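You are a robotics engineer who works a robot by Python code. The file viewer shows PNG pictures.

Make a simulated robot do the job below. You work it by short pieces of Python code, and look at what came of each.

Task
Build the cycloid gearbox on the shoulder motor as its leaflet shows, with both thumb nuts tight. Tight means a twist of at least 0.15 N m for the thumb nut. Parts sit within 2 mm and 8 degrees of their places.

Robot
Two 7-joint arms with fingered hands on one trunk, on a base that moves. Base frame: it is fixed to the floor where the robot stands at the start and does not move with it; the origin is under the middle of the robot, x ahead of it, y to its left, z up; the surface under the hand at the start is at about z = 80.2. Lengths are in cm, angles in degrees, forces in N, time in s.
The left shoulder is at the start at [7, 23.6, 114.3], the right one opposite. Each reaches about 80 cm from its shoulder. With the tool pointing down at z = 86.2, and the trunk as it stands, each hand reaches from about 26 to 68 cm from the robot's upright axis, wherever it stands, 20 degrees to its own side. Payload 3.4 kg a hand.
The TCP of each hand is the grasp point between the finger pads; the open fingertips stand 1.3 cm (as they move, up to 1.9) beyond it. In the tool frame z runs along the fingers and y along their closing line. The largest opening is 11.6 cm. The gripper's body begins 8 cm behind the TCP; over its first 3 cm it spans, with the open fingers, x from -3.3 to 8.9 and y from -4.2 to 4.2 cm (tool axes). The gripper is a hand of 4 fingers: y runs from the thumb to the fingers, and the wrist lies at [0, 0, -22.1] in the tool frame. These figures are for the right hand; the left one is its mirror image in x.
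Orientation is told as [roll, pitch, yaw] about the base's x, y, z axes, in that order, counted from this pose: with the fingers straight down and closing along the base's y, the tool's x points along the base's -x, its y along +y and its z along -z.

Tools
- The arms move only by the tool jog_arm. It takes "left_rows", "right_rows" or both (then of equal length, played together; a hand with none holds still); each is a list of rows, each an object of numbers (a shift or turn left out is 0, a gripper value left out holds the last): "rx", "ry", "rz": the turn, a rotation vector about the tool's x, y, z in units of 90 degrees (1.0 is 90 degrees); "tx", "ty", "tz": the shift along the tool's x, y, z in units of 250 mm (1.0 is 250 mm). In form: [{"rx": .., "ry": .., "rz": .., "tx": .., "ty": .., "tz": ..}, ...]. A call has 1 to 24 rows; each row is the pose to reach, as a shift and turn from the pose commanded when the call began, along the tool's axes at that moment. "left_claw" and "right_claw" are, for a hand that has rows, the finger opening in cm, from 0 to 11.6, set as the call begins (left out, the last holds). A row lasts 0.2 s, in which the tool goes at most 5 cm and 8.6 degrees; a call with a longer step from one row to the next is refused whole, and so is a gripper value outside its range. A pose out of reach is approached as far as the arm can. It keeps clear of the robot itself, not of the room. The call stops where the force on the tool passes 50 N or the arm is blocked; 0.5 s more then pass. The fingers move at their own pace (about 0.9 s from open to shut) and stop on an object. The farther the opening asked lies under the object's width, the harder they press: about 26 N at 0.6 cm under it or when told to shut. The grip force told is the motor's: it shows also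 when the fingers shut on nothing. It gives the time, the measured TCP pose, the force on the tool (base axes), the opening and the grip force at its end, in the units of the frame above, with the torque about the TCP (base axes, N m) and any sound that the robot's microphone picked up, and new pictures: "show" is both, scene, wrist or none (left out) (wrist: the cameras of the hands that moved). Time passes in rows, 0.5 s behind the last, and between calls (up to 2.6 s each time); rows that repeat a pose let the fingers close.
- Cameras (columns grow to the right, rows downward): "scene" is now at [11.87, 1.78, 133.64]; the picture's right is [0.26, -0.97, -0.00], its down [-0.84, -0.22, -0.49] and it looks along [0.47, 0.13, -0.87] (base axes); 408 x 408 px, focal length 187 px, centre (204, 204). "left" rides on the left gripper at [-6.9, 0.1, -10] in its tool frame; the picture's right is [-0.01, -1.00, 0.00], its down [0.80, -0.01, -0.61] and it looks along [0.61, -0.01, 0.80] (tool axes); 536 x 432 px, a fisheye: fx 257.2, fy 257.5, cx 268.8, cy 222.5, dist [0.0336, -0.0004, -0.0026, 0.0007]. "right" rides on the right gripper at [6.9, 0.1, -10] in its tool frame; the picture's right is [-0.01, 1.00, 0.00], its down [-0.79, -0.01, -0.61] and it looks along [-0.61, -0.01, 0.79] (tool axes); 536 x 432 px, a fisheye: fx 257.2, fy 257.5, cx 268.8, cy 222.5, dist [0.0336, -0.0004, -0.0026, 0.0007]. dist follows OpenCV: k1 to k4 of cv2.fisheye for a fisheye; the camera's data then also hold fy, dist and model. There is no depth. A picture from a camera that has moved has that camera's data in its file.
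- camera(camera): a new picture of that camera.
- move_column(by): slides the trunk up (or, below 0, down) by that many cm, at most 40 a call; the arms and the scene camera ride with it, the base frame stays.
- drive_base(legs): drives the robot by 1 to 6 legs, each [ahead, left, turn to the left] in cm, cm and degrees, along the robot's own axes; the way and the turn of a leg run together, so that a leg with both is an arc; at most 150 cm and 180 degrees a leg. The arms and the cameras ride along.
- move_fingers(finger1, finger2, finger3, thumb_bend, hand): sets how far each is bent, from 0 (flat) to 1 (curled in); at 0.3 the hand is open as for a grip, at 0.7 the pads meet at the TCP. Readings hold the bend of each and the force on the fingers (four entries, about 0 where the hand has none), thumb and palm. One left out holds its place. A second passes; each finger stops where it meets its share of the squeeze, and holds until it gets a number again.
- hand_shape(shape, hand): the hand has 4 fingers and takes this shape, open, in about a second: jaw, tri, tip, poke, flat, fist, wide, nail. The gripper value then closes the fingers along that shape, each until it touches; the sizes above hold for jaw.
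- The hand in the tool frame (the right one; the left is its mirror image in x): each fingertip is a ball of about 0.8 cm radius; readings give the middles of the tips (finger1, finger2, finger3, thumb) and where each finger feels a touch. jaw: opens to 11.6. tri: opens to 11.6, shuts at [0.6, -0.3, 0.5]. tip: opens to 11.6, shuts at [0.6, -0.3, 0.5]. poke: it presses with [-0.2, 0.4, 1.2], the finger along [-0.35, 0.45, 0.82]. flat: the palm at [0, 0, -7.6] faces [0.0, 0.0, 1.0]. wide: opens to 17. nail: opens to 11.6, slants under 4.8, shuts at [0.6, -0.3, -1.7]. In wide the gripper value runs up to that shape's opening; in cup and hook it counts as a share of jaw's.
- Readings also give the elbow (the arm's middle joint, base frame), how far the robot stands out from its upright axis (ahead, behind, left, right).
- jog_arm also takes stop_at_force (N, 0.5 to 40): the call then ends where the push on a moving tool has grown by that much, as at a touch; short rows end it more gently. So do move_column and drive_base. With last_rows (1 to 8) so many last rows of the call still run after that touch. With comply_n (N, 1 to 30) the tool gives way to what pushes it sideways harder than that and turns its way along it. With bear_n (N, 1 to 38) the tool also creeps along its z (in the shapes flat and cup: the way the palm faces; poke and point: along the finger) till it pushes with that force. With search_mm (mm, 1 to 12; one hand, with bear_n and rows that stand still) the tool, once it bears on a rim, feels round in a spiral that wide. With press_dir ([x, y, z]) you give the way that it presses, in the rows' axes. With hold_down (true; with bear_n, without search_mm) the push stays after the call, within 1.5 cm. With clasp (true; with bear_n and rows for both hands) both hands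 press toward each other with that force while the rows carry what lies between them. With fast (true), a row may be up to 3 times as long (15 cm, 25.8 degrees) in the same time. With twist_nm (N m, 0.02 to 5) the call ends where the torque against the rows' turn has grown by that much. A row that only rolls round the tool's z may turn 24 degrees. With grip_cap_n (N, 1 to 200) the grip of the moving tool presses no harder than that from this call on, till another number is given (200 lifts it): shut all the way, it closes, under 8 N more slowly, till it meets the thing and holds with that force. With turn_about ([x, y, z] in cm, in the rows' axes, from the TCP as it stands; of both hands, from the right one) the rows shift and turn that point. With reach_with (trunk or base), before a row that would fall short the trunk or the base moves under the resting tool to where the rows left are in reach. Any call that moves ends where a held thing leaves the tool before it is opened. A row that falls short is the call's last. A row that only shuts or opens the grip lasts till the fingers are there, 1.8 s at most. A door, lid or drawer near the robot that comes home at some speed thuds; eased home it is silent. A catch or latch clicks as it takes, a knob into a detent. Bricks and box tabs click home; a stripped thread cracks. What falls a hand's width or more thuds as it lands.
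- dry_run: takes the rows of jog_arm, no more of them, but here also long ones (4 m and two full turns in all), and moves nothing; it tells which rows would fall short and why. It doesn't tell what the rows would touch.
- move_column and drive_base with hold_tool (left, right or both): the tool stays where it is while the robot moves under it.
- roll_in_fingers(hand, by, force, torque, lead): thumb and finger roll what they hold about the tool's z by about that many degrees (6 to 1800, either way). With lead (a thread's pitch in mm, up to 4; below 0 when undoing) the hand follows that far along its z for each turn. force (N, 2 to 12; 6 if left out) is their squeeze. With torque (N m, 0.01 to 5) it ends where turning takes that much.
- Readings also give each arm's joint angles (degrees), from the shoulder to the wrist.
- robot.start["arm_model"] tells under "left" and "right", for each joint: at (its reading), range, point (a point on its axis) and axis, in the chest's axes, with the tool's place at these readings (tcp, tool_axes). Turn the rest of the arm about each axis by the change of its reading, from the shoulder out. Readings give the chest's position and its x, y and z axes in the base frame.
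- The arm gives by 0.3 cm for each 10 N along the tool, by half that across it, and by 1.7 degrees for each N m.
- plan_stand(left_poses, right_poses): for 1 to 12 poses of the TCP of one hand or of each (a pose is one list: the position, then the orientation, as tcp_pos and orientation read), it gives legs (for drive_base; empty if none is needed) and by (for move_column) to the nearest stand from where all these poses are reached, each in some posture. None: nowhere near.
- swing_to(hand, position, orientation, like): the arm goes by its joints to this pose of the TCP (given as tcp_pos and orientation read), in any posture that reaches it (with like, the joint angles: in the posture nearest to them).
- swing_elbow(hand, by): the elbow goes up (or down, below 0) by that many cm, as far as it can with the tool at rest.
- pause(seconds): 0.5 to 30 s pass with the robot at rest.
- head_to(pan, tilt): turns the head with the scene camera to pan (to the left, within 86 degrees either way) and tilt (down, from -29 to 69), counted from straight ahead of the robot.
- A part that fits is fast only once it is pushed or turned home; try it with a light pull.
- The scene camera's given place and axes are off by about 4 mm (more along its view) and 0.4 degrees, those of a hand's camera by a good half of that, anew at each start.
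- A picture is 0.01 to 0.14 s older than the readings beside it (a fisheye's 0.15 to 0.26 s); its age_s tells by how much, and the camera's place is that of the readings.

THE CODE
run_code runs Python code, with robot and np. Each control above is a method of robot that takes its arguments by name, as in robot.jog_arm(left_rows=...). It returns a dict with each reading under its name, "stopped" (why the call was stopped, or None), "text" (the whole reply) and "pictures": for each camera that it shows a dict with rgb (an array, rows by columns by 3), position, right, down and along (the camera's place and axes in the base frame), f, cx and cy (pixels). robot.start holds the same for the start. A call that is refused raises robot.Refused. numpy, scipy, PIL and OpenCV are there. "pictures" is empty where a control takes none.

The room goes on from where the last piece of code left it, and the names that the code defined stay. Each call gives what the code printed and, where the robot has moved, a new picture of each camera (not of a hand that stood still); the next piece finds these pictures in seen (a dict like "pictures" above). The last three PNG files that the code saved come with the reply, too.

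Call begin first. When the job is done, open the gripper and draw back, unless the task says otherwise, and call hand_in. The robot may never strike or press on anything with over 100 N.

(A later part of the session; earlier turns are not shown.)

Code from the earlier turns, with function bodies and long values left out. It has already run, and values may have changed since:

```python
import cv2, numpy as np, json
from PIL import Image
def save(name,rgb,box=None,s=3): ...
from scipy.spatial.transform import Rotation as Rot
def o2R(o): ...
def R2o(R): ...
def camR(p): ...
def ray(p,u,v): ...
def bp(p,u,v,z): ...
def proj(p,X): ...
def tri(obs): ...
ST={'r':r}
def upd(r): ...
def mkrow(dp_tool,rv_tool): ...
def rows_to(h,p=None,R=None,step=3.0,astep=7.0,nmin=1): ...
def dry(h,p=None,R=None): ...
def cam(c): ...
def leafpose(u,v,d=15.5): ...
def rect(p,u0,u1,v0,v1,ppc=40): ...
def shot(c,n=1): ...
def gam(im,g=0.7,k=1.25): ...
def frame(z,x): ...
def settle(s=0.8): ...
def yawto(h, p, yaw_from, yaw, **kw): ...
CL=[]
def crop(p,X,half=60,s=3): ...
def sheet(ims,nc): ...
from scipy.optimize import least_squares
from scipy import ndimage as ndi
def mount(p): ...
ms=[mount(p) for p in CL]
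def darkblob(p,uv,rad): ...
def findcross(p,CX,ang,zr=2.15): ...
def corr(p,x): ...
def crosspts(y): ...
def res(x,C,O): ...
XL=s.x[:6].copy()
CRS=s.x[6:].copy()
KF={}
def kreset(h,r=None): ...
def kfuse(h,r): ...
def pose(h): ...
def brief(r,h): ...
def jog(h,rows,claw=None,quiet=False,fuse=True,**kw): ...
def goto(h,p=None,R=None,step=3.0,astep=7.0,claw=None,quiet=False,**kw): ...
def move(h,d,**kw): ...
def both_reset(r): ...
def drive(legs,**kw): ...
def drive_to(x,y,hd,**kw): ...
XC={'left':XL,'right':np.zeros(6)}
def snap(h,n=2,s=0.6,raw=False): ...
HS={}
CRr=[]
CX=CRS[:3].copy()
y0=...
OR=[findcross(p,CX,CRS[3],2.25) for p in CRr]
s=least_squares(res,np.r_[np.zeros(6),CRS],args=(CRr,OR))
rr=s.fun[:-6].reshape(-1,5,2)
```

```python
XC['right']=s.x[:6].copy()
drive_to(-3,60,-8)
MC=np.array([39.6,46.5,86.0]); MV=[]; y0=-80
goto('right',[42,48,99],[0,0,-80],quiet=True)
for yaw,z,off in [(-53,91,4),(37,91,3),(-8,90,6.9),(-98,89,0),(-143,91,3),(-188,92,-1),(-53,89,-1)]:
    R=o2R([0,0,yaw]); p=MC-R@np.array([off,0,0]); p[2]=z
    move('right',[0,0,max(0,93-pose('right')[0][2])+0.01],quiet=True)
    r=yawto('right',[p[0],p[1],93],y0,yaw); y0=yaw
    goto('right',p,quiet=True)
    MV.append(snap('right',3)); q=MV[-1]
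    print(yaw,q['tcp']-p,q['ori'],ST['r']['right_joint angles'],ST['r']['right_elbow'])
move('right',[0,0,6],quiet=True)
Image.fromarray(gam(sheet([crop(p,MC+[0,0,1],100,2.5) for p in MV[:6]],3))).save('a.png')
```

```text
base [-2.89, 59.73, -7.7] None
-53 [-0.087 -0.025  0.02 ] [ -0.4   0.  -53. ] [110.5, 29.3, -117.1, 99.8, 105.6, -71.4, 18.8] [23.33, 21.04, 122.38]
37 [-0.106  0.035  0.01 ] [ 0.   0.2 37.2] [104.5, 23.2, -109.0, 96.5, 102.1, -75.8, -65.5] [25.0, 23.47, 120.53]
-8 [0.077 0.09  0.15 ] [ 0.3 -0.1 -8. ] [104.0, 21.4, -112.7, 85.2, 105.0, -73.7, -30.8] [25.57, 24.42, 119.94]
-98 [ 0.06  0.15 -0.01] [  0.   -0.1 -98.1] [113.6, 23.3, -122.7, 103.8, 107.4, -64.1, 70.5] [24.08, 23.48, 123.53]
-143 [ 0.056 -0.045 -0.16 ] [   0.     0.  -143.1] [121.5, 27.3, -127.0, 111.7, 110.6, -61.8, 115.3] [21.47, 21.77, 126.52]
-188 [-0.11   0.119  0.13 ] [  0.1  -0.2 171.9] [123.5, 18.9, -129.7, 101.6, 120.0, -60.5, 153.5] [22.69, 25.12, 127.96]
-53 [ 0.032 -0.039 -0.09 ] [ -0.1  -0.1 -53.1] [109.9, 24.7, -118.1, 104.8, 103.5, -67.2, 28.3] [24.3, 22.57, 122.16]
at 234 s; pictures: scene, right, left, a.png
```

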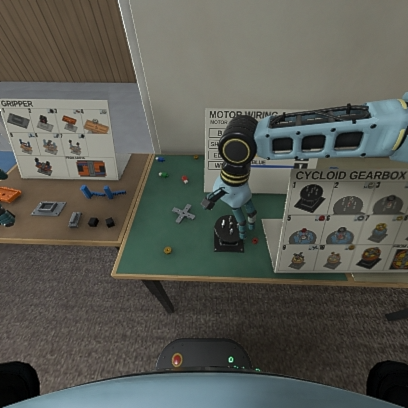

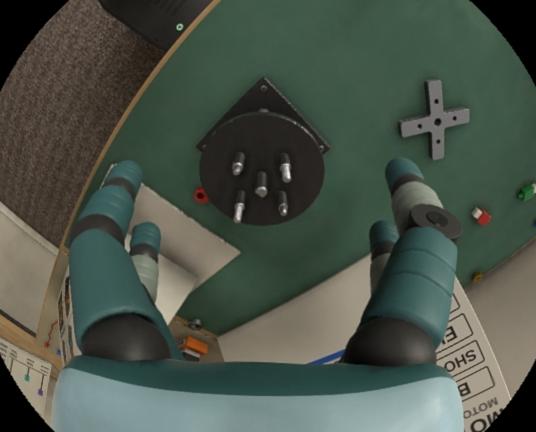

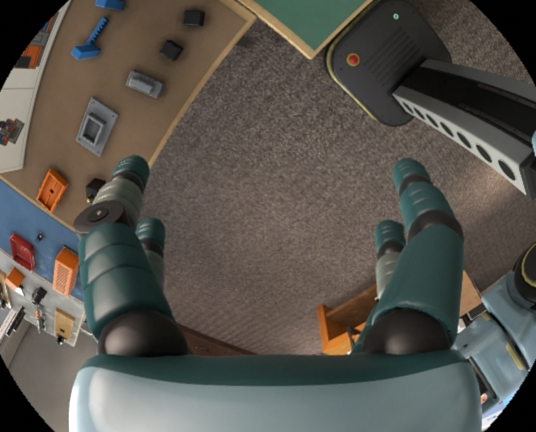

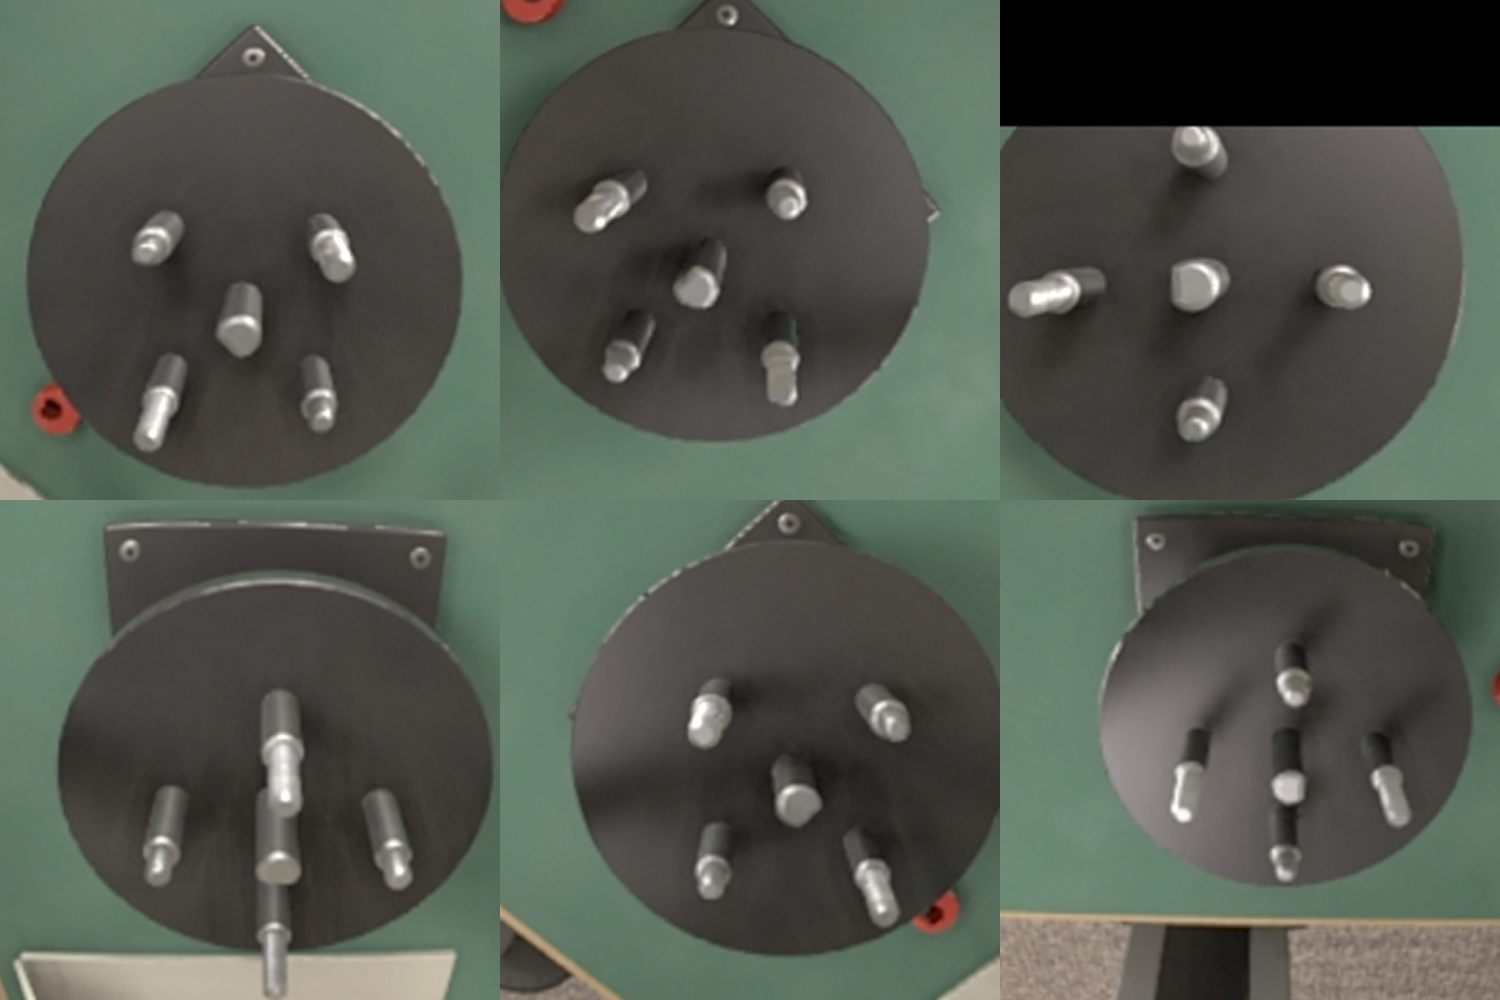

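```python
def uncrop(p,X,half,s_,x,y):
    u,v=proj(p,X); return (u-half+x/s_, v-half+y/s_)
pts={'shaft':[(239,335),(197,288),(193,287),(278,366),(297,303),(290,288)],
'studR':[(149,435),(90,217),(25,299),(274,487),(383,412),(399,316)],
'studL':[(341,266),(282,393),(355,292),(285,300),(204,233),(183,310)],
'pinF':[(148,248),(288,203),(191,140),(399,374),(211,383),(286,367)],
'pinB':[(322,418),(117,368),(194,427),(157,371),(396,227),(295,194)]}
for k,v in pts.items():
    X,e=tri([(MV[i],*uncrop(MV[i],MC+[0,0,1],100,2.5,*v[i])) for i in range(6)]); print(k,X,np.abs(e).max())
def circ(c,r,n=72,a0=0,a1=360,R=None):
    a=np.radians(np.linspace(a0,a1,n,endpoint=False)); d=np.stack([np.cos(a),np.sin(a),0*a],1)
    if R is not None: d=d@R.T
    return np.array(c)+r*d
def edges(p,P,Nout,feat,rng=3.0,sign=0):
    # P 3D points, Nout 3D outward directions; returns pixel edge points, normals, strength
    uv=proj(p,P); T=np.gradient(uv,axis=0); n=np.stack([T[:,1],-T[:,0]],1); n/=np.linalg.norm(n,axis=1)[:,None]+1e-9
    o=proj(p,P+0.01*Nout)-uv; n*=np.sign((n*o).sum(1))[:,None]
    t=np.arange(-rng-1,rng+1.01,0.1); S_=uv[:,None,:]+t[None,:,None]*n[:,None,:]
    G=ndi.map_coordinates(feat,[S_[...,1],S_[...,0]],order=3,mode='nearest')
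    D=ndi.gaussian_filter1d(G,6,axis=1,order=1)*10
    D=np.abs(D) if sign==0 else D*sign
    D[:,:10]=0; D[:,-10:]=0
    j=D.argmax(1); st=D.max(1); ok=(j>10)&(j<len(t)-11)&(uv[:,0]>3)&(uv[:,0]<532)&(uv[:,1]>3)&(uv[:,1]<428)
    return uv+t[j][:,None]*n,n,st*ok
def green(p):
    a=p['rgb'].astype(float); return a[...,1]-0.5*(a[...,0]+a[...,2])
def gray(p): return p['rgb'].astype(float).mean(-1)
def overlay(p,X,half,s_,curves,g=True,dots=None):
    im=crop(p,X,half,s_); im=gam(im) if g else im; im=np.ascontiguousarray(im); u,v=proj(p,X)
    for i,P in enumerate(curves):
        uv=(proj(p,P)-[u-half,v-half])*s_
        for a in np.atleast_2d(uv): cv2.circle(im,(int(round(a[0]*8)),int(round(a[1]*8))),8,[(255,0,0),(0,255,255),(255,255,0),(255,0,255),(0,255,0),(0,0,255)][i%6],-1,cv2.LINE_AA,3)
    return im
x=np.array([39.6,46.3,86.2,4.75])
for it,rng in enumerate([8,5,3,2]):
    E=[]
    for p in MV:
        P=circ(x[:3],x[3],120); e,n,st=edges(p,P,P-x[:3],green(p),rng,1); E.append((e,n,st>2.5))
    def f(y):
        P=circ(y[:3],y[3],120); out=[]
        for i,(p,(e,n,ok)) in enumerate(zip(MV,E)): out.append((((proj(p,P+y[4+3*i:7+3*i])-e)*n).sum(1))[ok]*0.3)
        return np.concatenate(out+[y[4:]/0.06*0.3])
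    s=least_squares(f,np.r_[x,np.zeros(21)],loss='soft_l1',f_scale=0.3); x=s.x[:4]; print(x,np.std(s.fun))
print(s.x[4:].reshape(-1,3))
Image.fromarray(sheet([overlay(p,MC+[0,0,1],100,2.5,[circ(x[:3]+s.x[4+3*i:7+3*i],x[3])]) for i,p in enumerate(MV[:6])],3)).save('a.png')
```

```text
shaft [40.041 45.639 90.028] 2.4
studR [39.651 43.416 91.071] 2.9
studL [40.418 47.853 91.11 ] 2.7
pinF [38.874 46.221 91.663] 77.7
pinB [41.401 45.661 91.228] 80.4
[39.851 45.741 86.807  4.937] 0.8441107322975223
[40.002 45.633 87.461  4.84 ] 0.45059606295821786
[40.038 45.642 87.717  4.773] 0.14364258460098386
[40.037 45.643 87.726  4.77 ] 0.09745852276219473
[[ 0.005  0.01   0.025]
 [ 0.025  0.067 -0.109]
 [-0.023  0.018 -0.028]
 [ 0.    -0.002  0.02 ]
 [-0.062  0.     0.059]
 [ 0.07  -0.129 -0.018]
 [-0.01  -0.016  0.011]]
at 234 s; pictures: a.png
```

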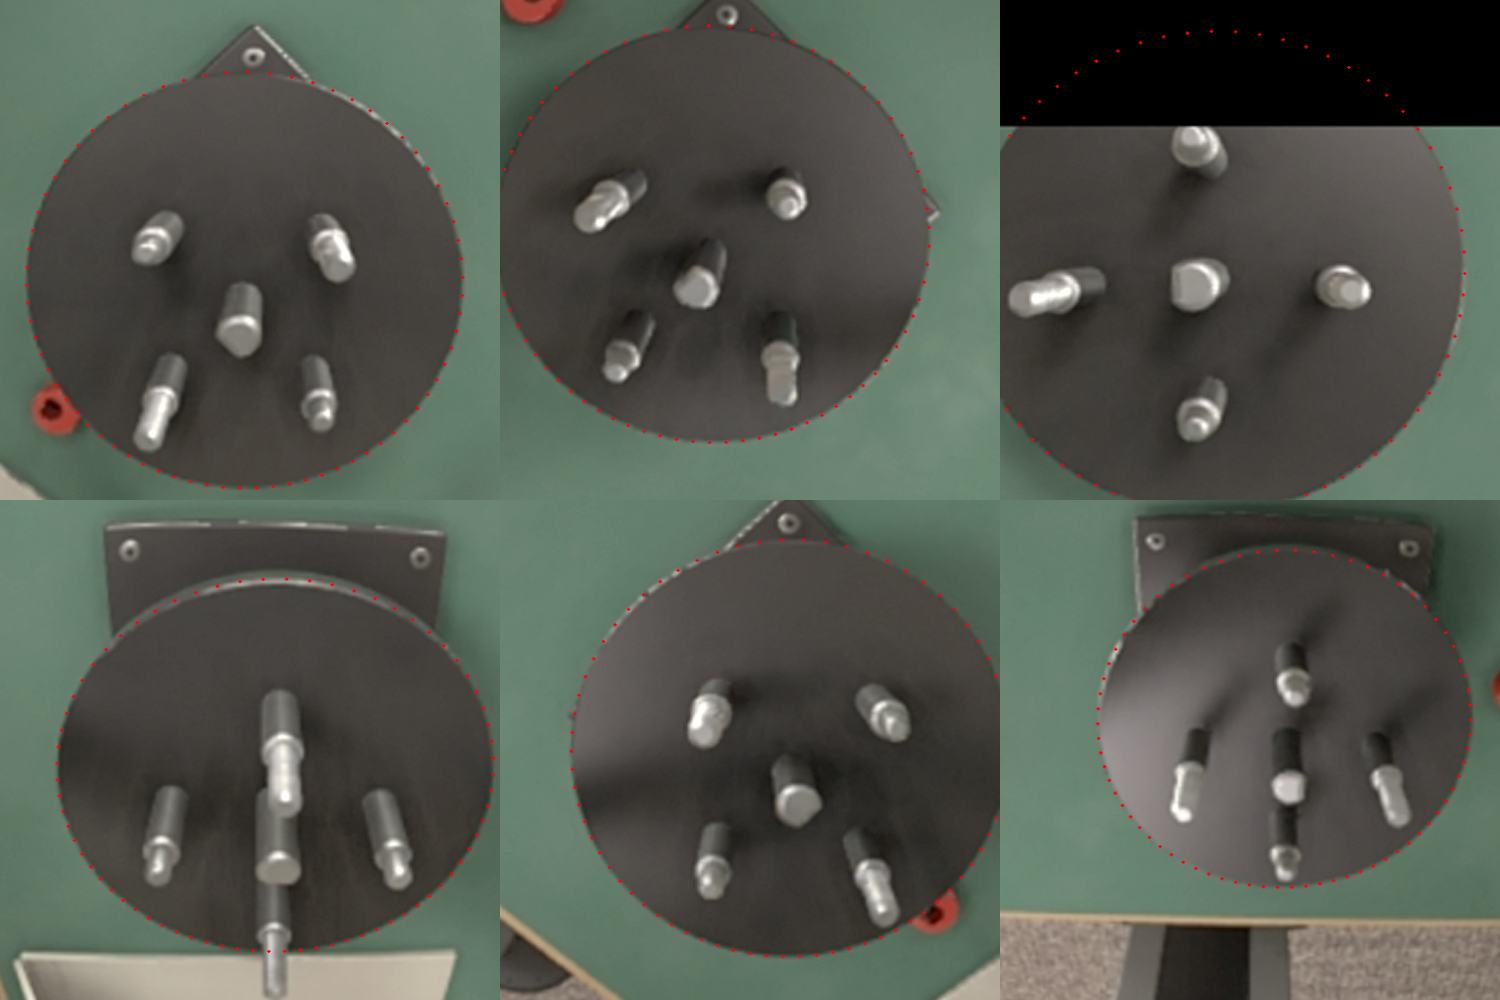

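```python
MC=np.array([40.04,45.64,87.7]); MY=-9.8
def obs_pose(az,dist=20,z=90,down=25,C=None):
    C=MC if C is None else C
    a=np.radians(az); d=np.array([np.cos(a),np.sin(a),0]); c=np.array([C[0],C[1],z])+d*dist
    zt=-d*np.cos(np.radians(down))+np.array([0,0,-1])*np.sin(np.radians(down))
    R=frame(zt,[0,0,1]); return c-R@np.array([-6.9,0.1,-10]),R
goto('right',[40,44,101],[0,0,-53],quiet=True)
p,R=obs_pose(105); print(p,R2o(R),pose('left')[0],ST['r']['left_joint angles'])
dry('left',p+[0,8,8],R)
print(robot.plan_stand(left_poses=[list(map(float,np.r_[p,R2o(R)]))])['text'])
```

```text
[38.061 53.413 92.027] [  0.  65. 105.] [ 35.61  90.28 111.86] [155.9, 81.3, -121.8, 116.9, 114.5, -115.4, 76.4]
left hand would fall short: row 17, 18, 19, 20, 21 (row 17: joint 3, 7 at its end (1 is at the shoulder); short by 0.9 cm and 6.0 degrees; another posture of the arm reaches the last pose; with reach_with the robot looks for a place from which the rows are in reach)
left fingertips at the last pose, as now bent (base frame): [[31.7, 60.0, 98.0], [32.1, 58.4, 101.5], [44.8, 61.8, 101.5], [44.4, 63.4, 98.1]]
legs: []
by: 0.0
at 235 s; pictures: scene, right
```

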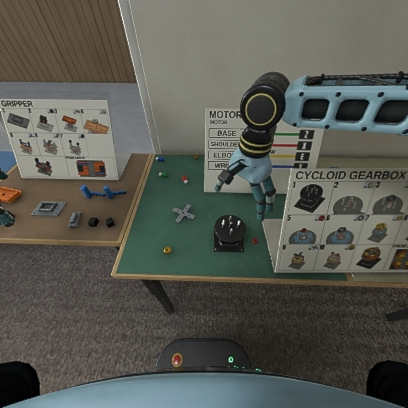

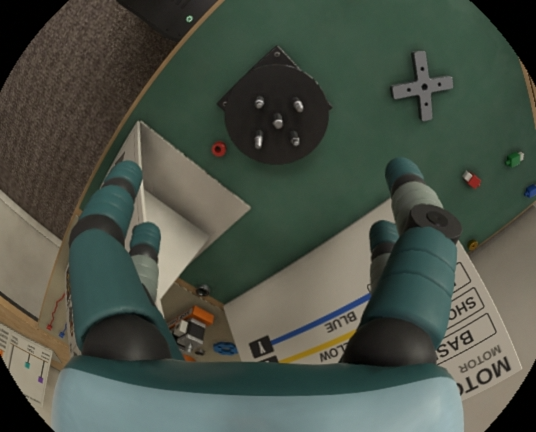

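```python
yawto('left',[38,80,106],-60,-200)
print(ST['r']['left_joint angles'])
r=dry('left',p+[-2,12,7],R)
if 'every row' in r['text']:
    goto('left',p+[-2,12,7],R); print(ST['r']['left_joint angles'],ST['r']['left_elbow'])
    r=dry('left',p,R)
    if 'every row' in r['text']:
        goto('left',p,R,step=2); print(ST['r']['left_joint angles'],ST['r']['left_elbow'])
        SV=snap('left',3)
        Image.fromarray(gam(crop(SV,MC+[0,0,0],90,6))).save('a.png')
```

```text
[134.4, 67.1, -112.6, 121.3, 113.4, -97.8, -49.8]
left hand would fall short: row 7, 8, 9, 10 (row 7: joint 4 at its end (1 is at the shoulder); short by 0.8 cm and 4.0 degrees; another posture of the arm reaches the last pose; with reach_with the robot looks for a place from which the rows are in reach)
left fingertips at the last pose, as now bent (base frame): [[29.5, 63.9, 97.2], [30.0, 62.4, 100.6], [42.7, 65.8, 100.6], [42.3, 67.3, 97.2]]
at 240 s; pictures: scene, left
```

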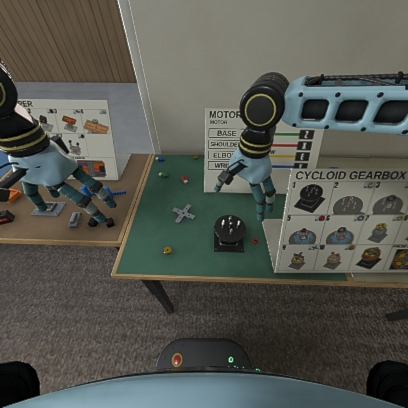

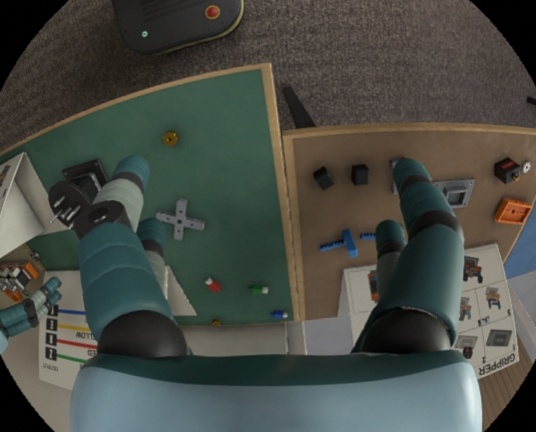

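```python
goto('right',[44,48,112],[0,0,-53],quiet=True)
drive_to(-9,55,-8)
BASE_A=(-9,55,-8)
goto('left',[42,74,104],quiet=True)
p,R=obs_pose(103)
r=dry('left',p+[0,9,7],R)
if 'every row' in r['text']:
    goto('left',p+[0,9,7],R); print(ST['r']['left_joint angles'],ST['r']['left_elbow'])
    r=dry('left',p,R)
    if 'every row' in r['text']:
        goto('left',p,R,step=2); print(ST['r']['left_joint angles'],ST['r']['left_elbow'])
        SV=snap('left',3)
        Image.fromarray(gam(crop(SV,MC+[0,0,0],90,6))).save('a.png')
```

```text
base [-9.34, 54.47, -7.9] None
every row is in reach
left fingertips at the last pose, as now bent (base frame): [[31.7, 61.3, 97.0], [32.0, 59.8, 100.5], [44.9, 62.7, 100.5], [44.6, 64.3, 97.0]]
t=248.2 stop=None pos=[38.3, 62.22, 98.94] ori=[0.0, 64.9, 102.6] F=[0.6, 0.6, -0.2] T=[0.02, -0.06, 0.05] w=11.57 gf=0.2
[93.7, 80.5, -105.8, 121.2, 141.7, -30.4, -156.7] [12.21, 102.26, 114.55]
every row is in reach
left fingertips at the last pose, as now bent (base frame): [[31.7, 52.5, 90.1], [32.1, 50.9, 93.5], [45.0, 53.9, 93.5], [44.6, 55.5, 90.1]]
t=250.0 stop=None pos=[38.28, 53.52, 92.09] ori=[0.2, 64.9, 103.4] F=[-0.3, -0.1, -1.2] T=[0.02, -0.03, 0.01] w=11.57 gf=0.0
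[78.7, 62.7, -101.9, 116.8, 127.0, -13.9, -146.5] [18.57, 97.77, 110.85]
at 251 s; pictures: scene, right, left, a.png
```

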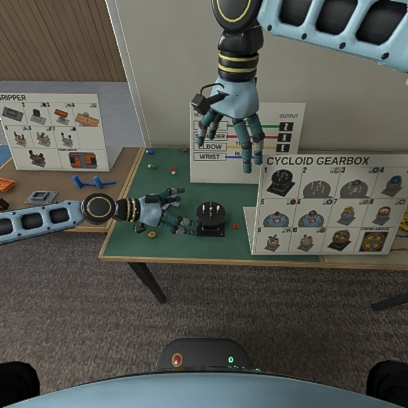

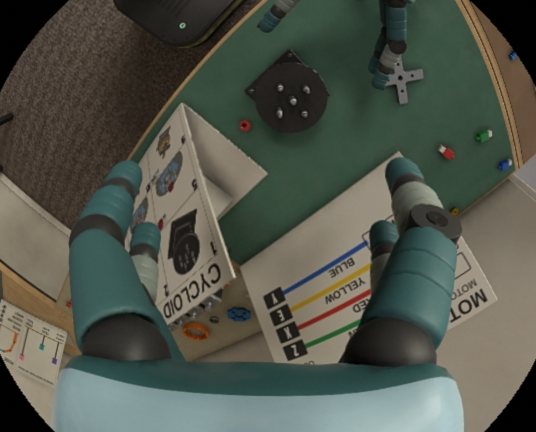

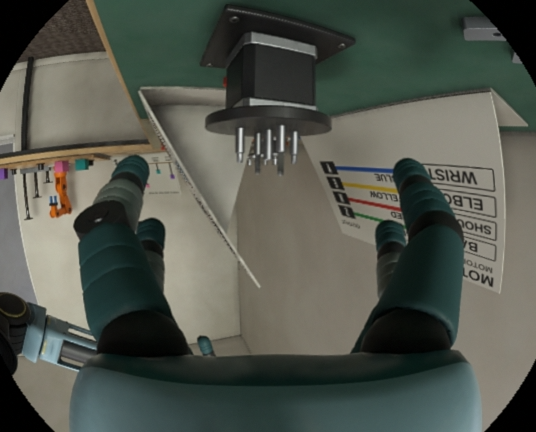

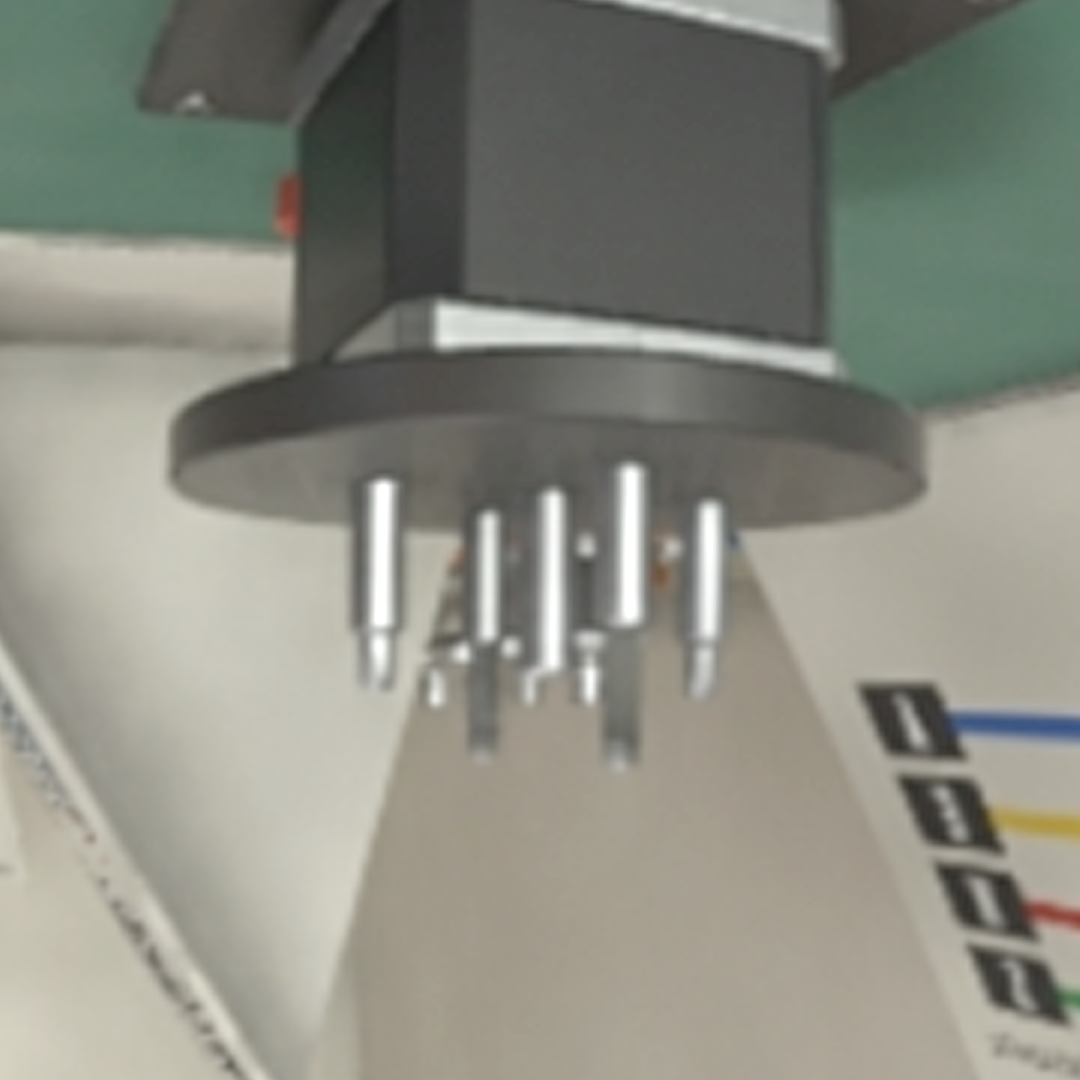

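```python
def dirv(a): a=np.radians(a); return np.array([np.cos(a),np.sin(a),0])
Z=np.array([0,0,1.])
def motor_curves(C=None,n=16):
    C=MC if C is None else C
    cs=[circ(C,4.77,90)]
    pins=[C+2.25*dirv(MY+90*i) for i in range(4)]
    cs.append(np.vstack([circ(q+Z*h,0.3,n) for q in pins for h in (0,1.8)]))
    cs.append(np.vstack([circ(q+Z*(3.4 if i%2 else 2.55),0.2,n//2) for i,q in enumerate(pins)]))
    cs.append(np.vstack([circ(C+Z*h,0.4,n) for h in (0,2.3)]))
    return cs
a=overlay(SV,MC+[0,0,1],70,8,motor_curves())[::-1,::-1][200:900]
Image.fromarray(a).save('a.png')
Image.fromarray(sheet([overlay(MV[i],MC+[0,0,1.5],65,6,motor_curves()) for i in (0,2,3,6)],2)).save('b.png')
```

```text
at 251 s; pictures: a.png, b.png
```

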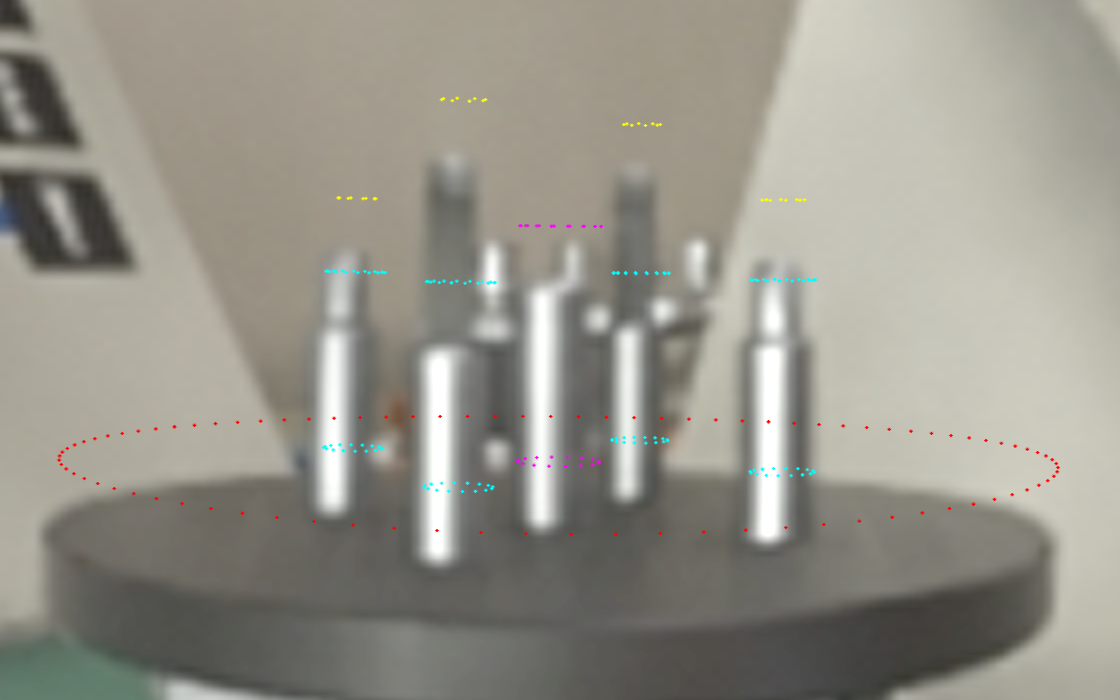

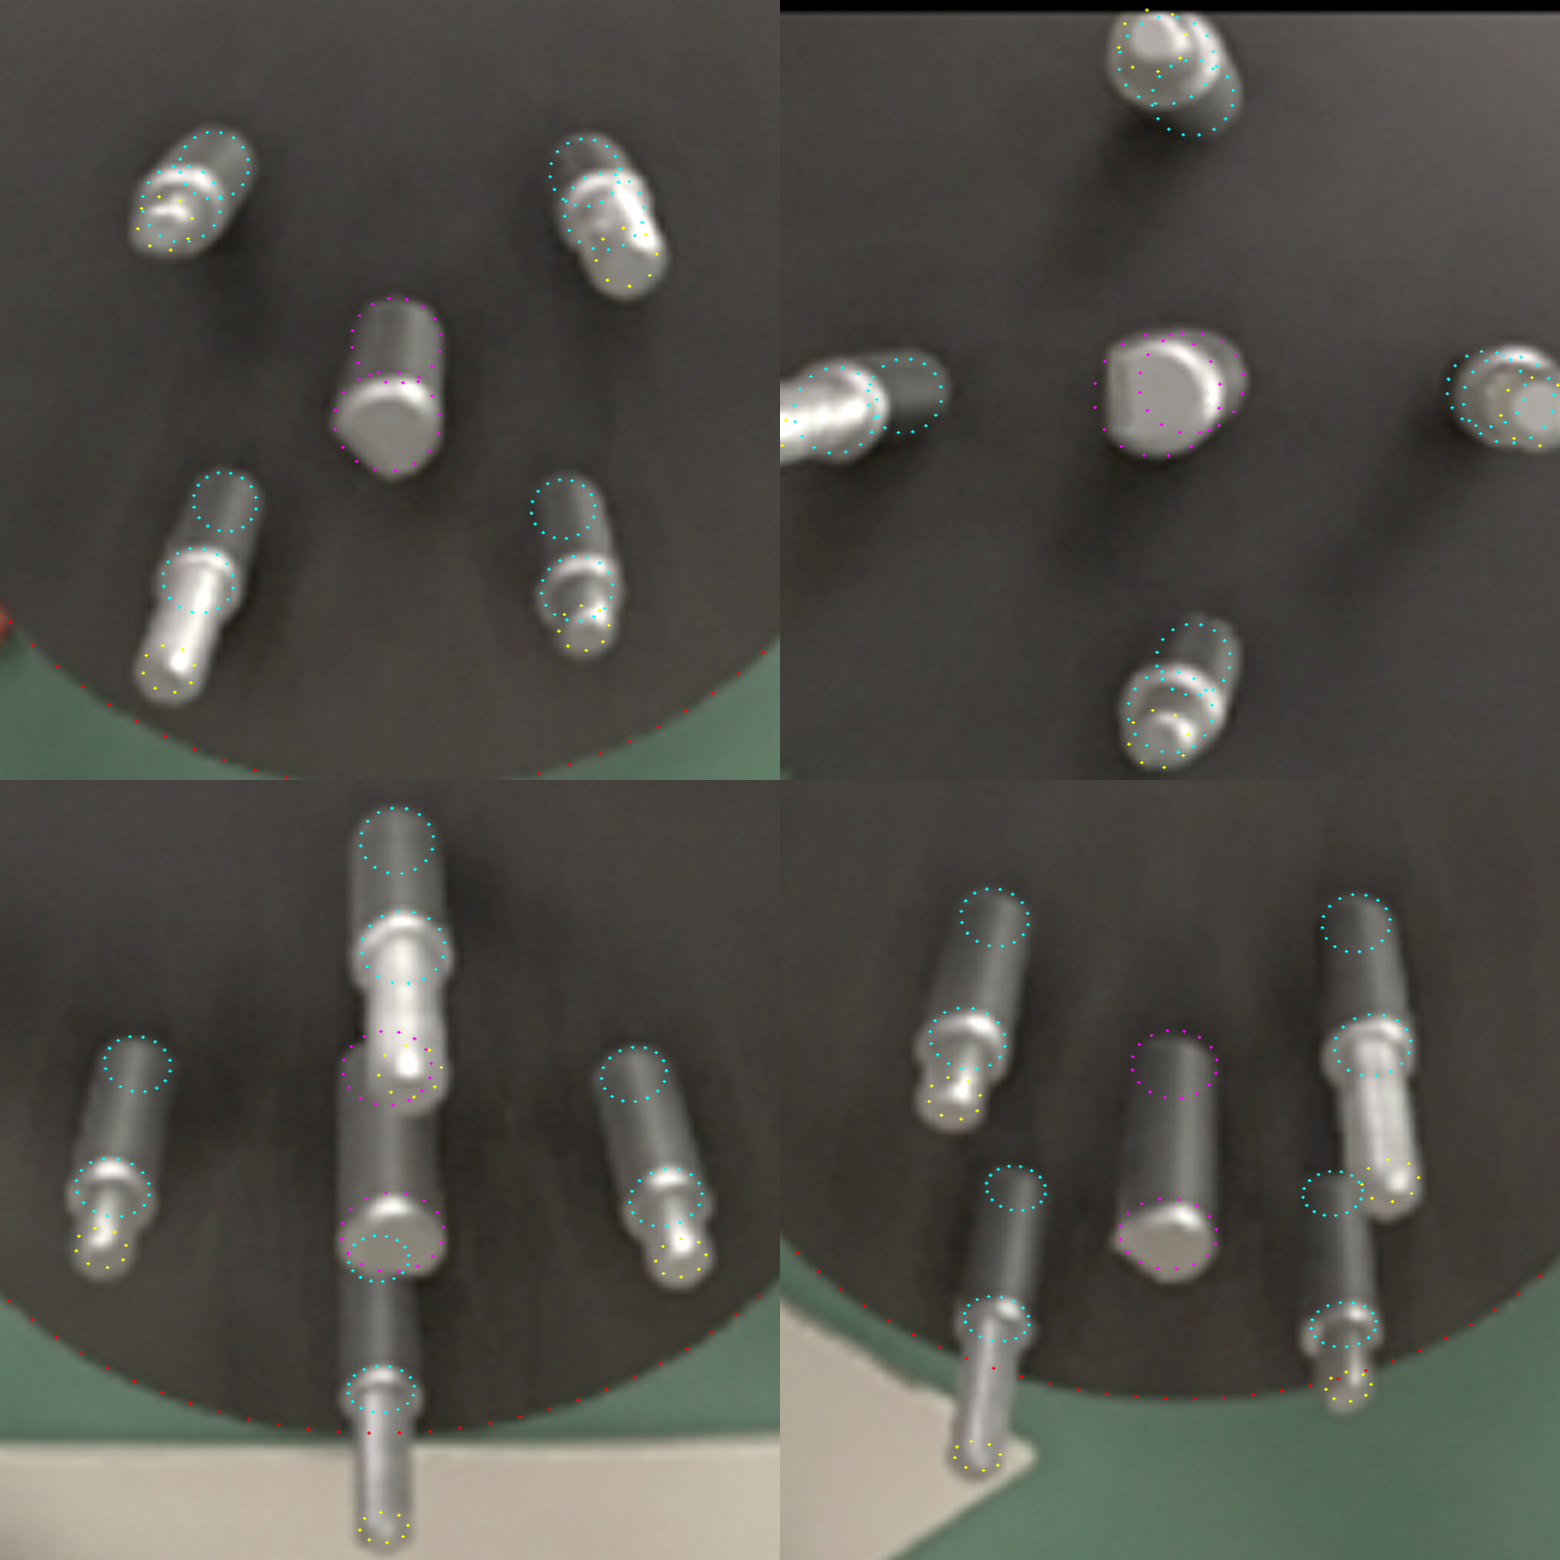

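```python
def nominal_mount(C):
    ms=[mount(p) for p in C]; return np.mean([m[0] for m in ms],0),Rot.from_matrix([m[1] for m in ms]).mean().as_matrix()
NM={'left':nominal_mount(CL),'right':nominal_mount(CRr)}
print(NM)
def toolcam(p,h,x=None):
    q=dict(p); q['position']=NM[h][0].copy(); q['right'],q['down'],q['along']=NM[h][1].T; return corr(q,XC[h] if x is None else x)
def ballout(q,c,r=0.8,n=36):
    c=np.array(c,float); d=c-q['position']; D=np.linalg.norm(d); R=frame(d,[1,0,0]); return circ(c-d/D*r*r/D,r*np.sqrt(1-(r/D)**2),n,R=R)
def tipsfor(w,z=0.5): y=w/2+0.8; return np.array([[1.9,y,z],[-1.9,y,z],[-1.9,-y,z],[1.9,-y,z]])
ims=[]
for h,p,w in [('right',MV[0],11.6),('right',HS[('tip',1.6)],1.6),('left',CL[3],11.6)]:
    q=toolcam(p,h); T=tipsfor(w)
    im=overlay(q,[0,0,0.5],180,4,[np.vstack([ballout(q,c) for c in T])]); ims.append(im[480:1000])
Image.fromarray(np.vstack(ims)).save('a.png')
```

```text
{'left': (array([-6.921,  0.085, -9.952]), array([[-0.009,  0.795,  0.607],
       [-1.   , -0.007, -0.005],
       [ 0.   , -0.607,  0.795]])), 'right': (array([  6.913,   0.048, -10.064]), array([[-0.009, -0.795, -0.607],
       [ 1.   , -0.007, -0.005],
       [ 0.   , -0.607,  0.795]]))}
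at 251 s; pictures: a.png
```

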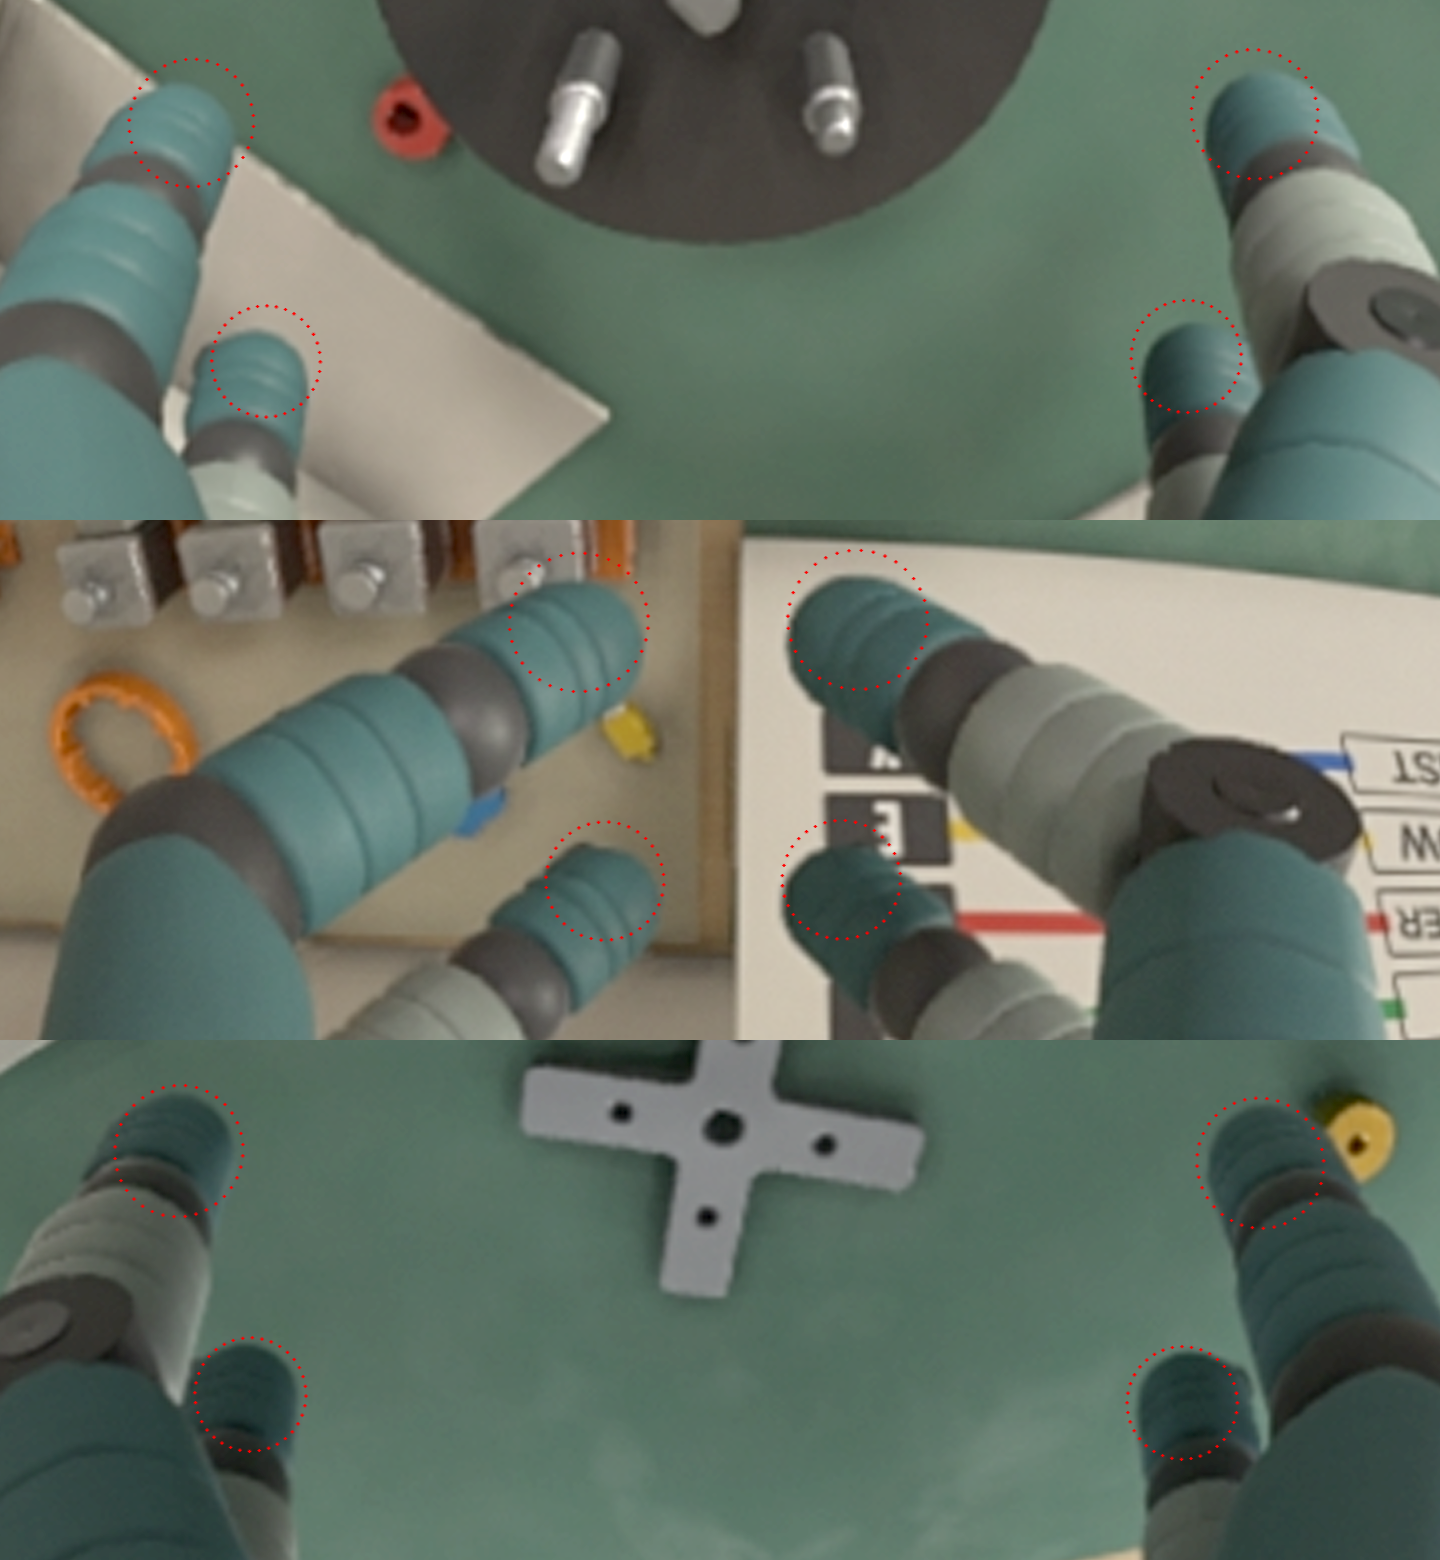

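```python
def shiftx(h,dz):
    x=XC[h].copy(); x[:3]+=NM[h][1].T@np.array([0,0,dz]); return x
def coloredge(p,uv,n,rng):
    t=np.arange(-rng-1,rng+1.01,0.1); S_=uv[:,None,:]+t[None,:,None]*n[:,None,:]
    G=np.stack([ndi.map_coordinates(p['rgb'][...,c].astype(float),[S_[...,1],S_[...,0]],order=3,mode='nearest') for c in range(3)],-1)
    D=np.linalg.norm(ndi.gaussian_filter1d(G,6,axis=1,order=1)*10,axis=-1); D[:,:10]=0; D[:,-10:]=0
    j=D.argmax(1); return uv+t[j][:,None]*n, D.max(1)*((j>10)&(j<len(t)-11))
for h,PS,d0 in [('right',[(CRr[2],11.6),(CRr[4],11.6),(HS[('tip',1.6)],1.6),(HS[('tip',6)],6)],0.55),('left',[(CL[3],11.57),(CL[1],11.57),(CL[5],11.57)],0.2)]:
    y=np.array([d0,0.8,0,0])
    for rng in [3,2,1.5]:
        D=[]
        for p,w in PS:
            q=toolcam(p,h,shiftx(h,y[0]))
            for c in tipsfor(w)[[0,3]] *([1,1,1] if h=='right' else [-1,1,1]):
                uv=proj(q,ballout(q,c,y[1],48)); n=uv-proj(q,c); n/=np.linalg.norm(n,axis=1)[:,None]
                fw=proj(q,c+np.array([0,-np.sign(c[1])*0.3,0.3]))-proj(q,c); fw/=np.linalg.norm(fw)
                e,st=coloredge(p,uv,n,rng); ok=(n@fw>0.35)&(st>4); D.append((p,c,e,n,ok))
        def f(y):
            out=[]
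            for p,c,e,n,ok in D:
                q=toolcam(p,h,shiftx(h,y[0])); out.append(((proj(q,ballout(q,c+[y[2],y[3],0],y[1],48))-e)*n).sum(1)[ok])
            return np.concatenate(out)
        s=least_squares(f,y,loss='soft_l1',f_scale=0.3); y=s.x; print(h,y,np.std(s.fun),len(s.fun))
    print(toolcam(PS[0][0],h,shiftx(h,y[0]))['position'])
```

```text
right [ 0.586  0.808 -0.062 -0.026] 0.7096404168840459 144
right [ 0.584  0.808 -0.059 -0.025] 0.5581917010969231 137
right [ 0.594  0.811 -0.048 -0.023] 0.5167524451063653 130
[ 6.765  0.261 -9.734]
left [ 0.32   0.801 -0.047 -0.008] 0.6037636103612625 110
left [ 0.366  0.822 -0.052 -0.008] 0.6398090054169856 106
left [ 0.383  0.83  -0.049 -0.01 ] 0.5443452028128606 102
[-6.817  0.148 -9.654]
at 251 s; pictures: none, as the robot has not moved
```

```python
XC['right']=shiftx('right',0.59); XC['left']=shiftx('left',0.35)
MC=np.array([40.04,45.64,87.1])
def left_park():
    p,R=pose('left')
    if p[2]<100: goto('left',p-R[:,2]*np.array([1,1,0])*7+[0,0,4],quiet=True)
    p,R=pose('left'); goto('left',[p[0],p[1],116],quiet=True)
left_park(); print(pose('left')[0],ST['r']['left_joint angles'],ST['r']['left_elbow'])
goto('right',[40,30,116],[0,0,-8],quiet=True)
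drive_to(-9,-3,-8)
print(pose('right')[0])
goto('right',[43,-25,112],[0,0,-8],quiet=True)
goto('right',[44,-25,97],[0,0,-8])
W1=snap('right',3)
save('a.png',gam(W1['rgb']),(60,0,480,300),3.5)
```

```text
[ 36.783  59.648 116.1  ] [104.8, 76.5, -84.1, 122.6, 131.2, -45.2, -119.2] [13.43, 101.44, 117.32]
base [-8.2, -1.29, -7.5] None
[ 40.61 -26.05 115.96]
t=261.4 stop=None pos=[43.81, -24.97, 97.21] ori=[-0.2, 0.2, -8.3] F=[0.4, 0.0, 0.3] T=[-0.01, 0.07, 0.0] w=11.52 gf=0.0
at 262 s; pictures: scene, right, left, a.png
```

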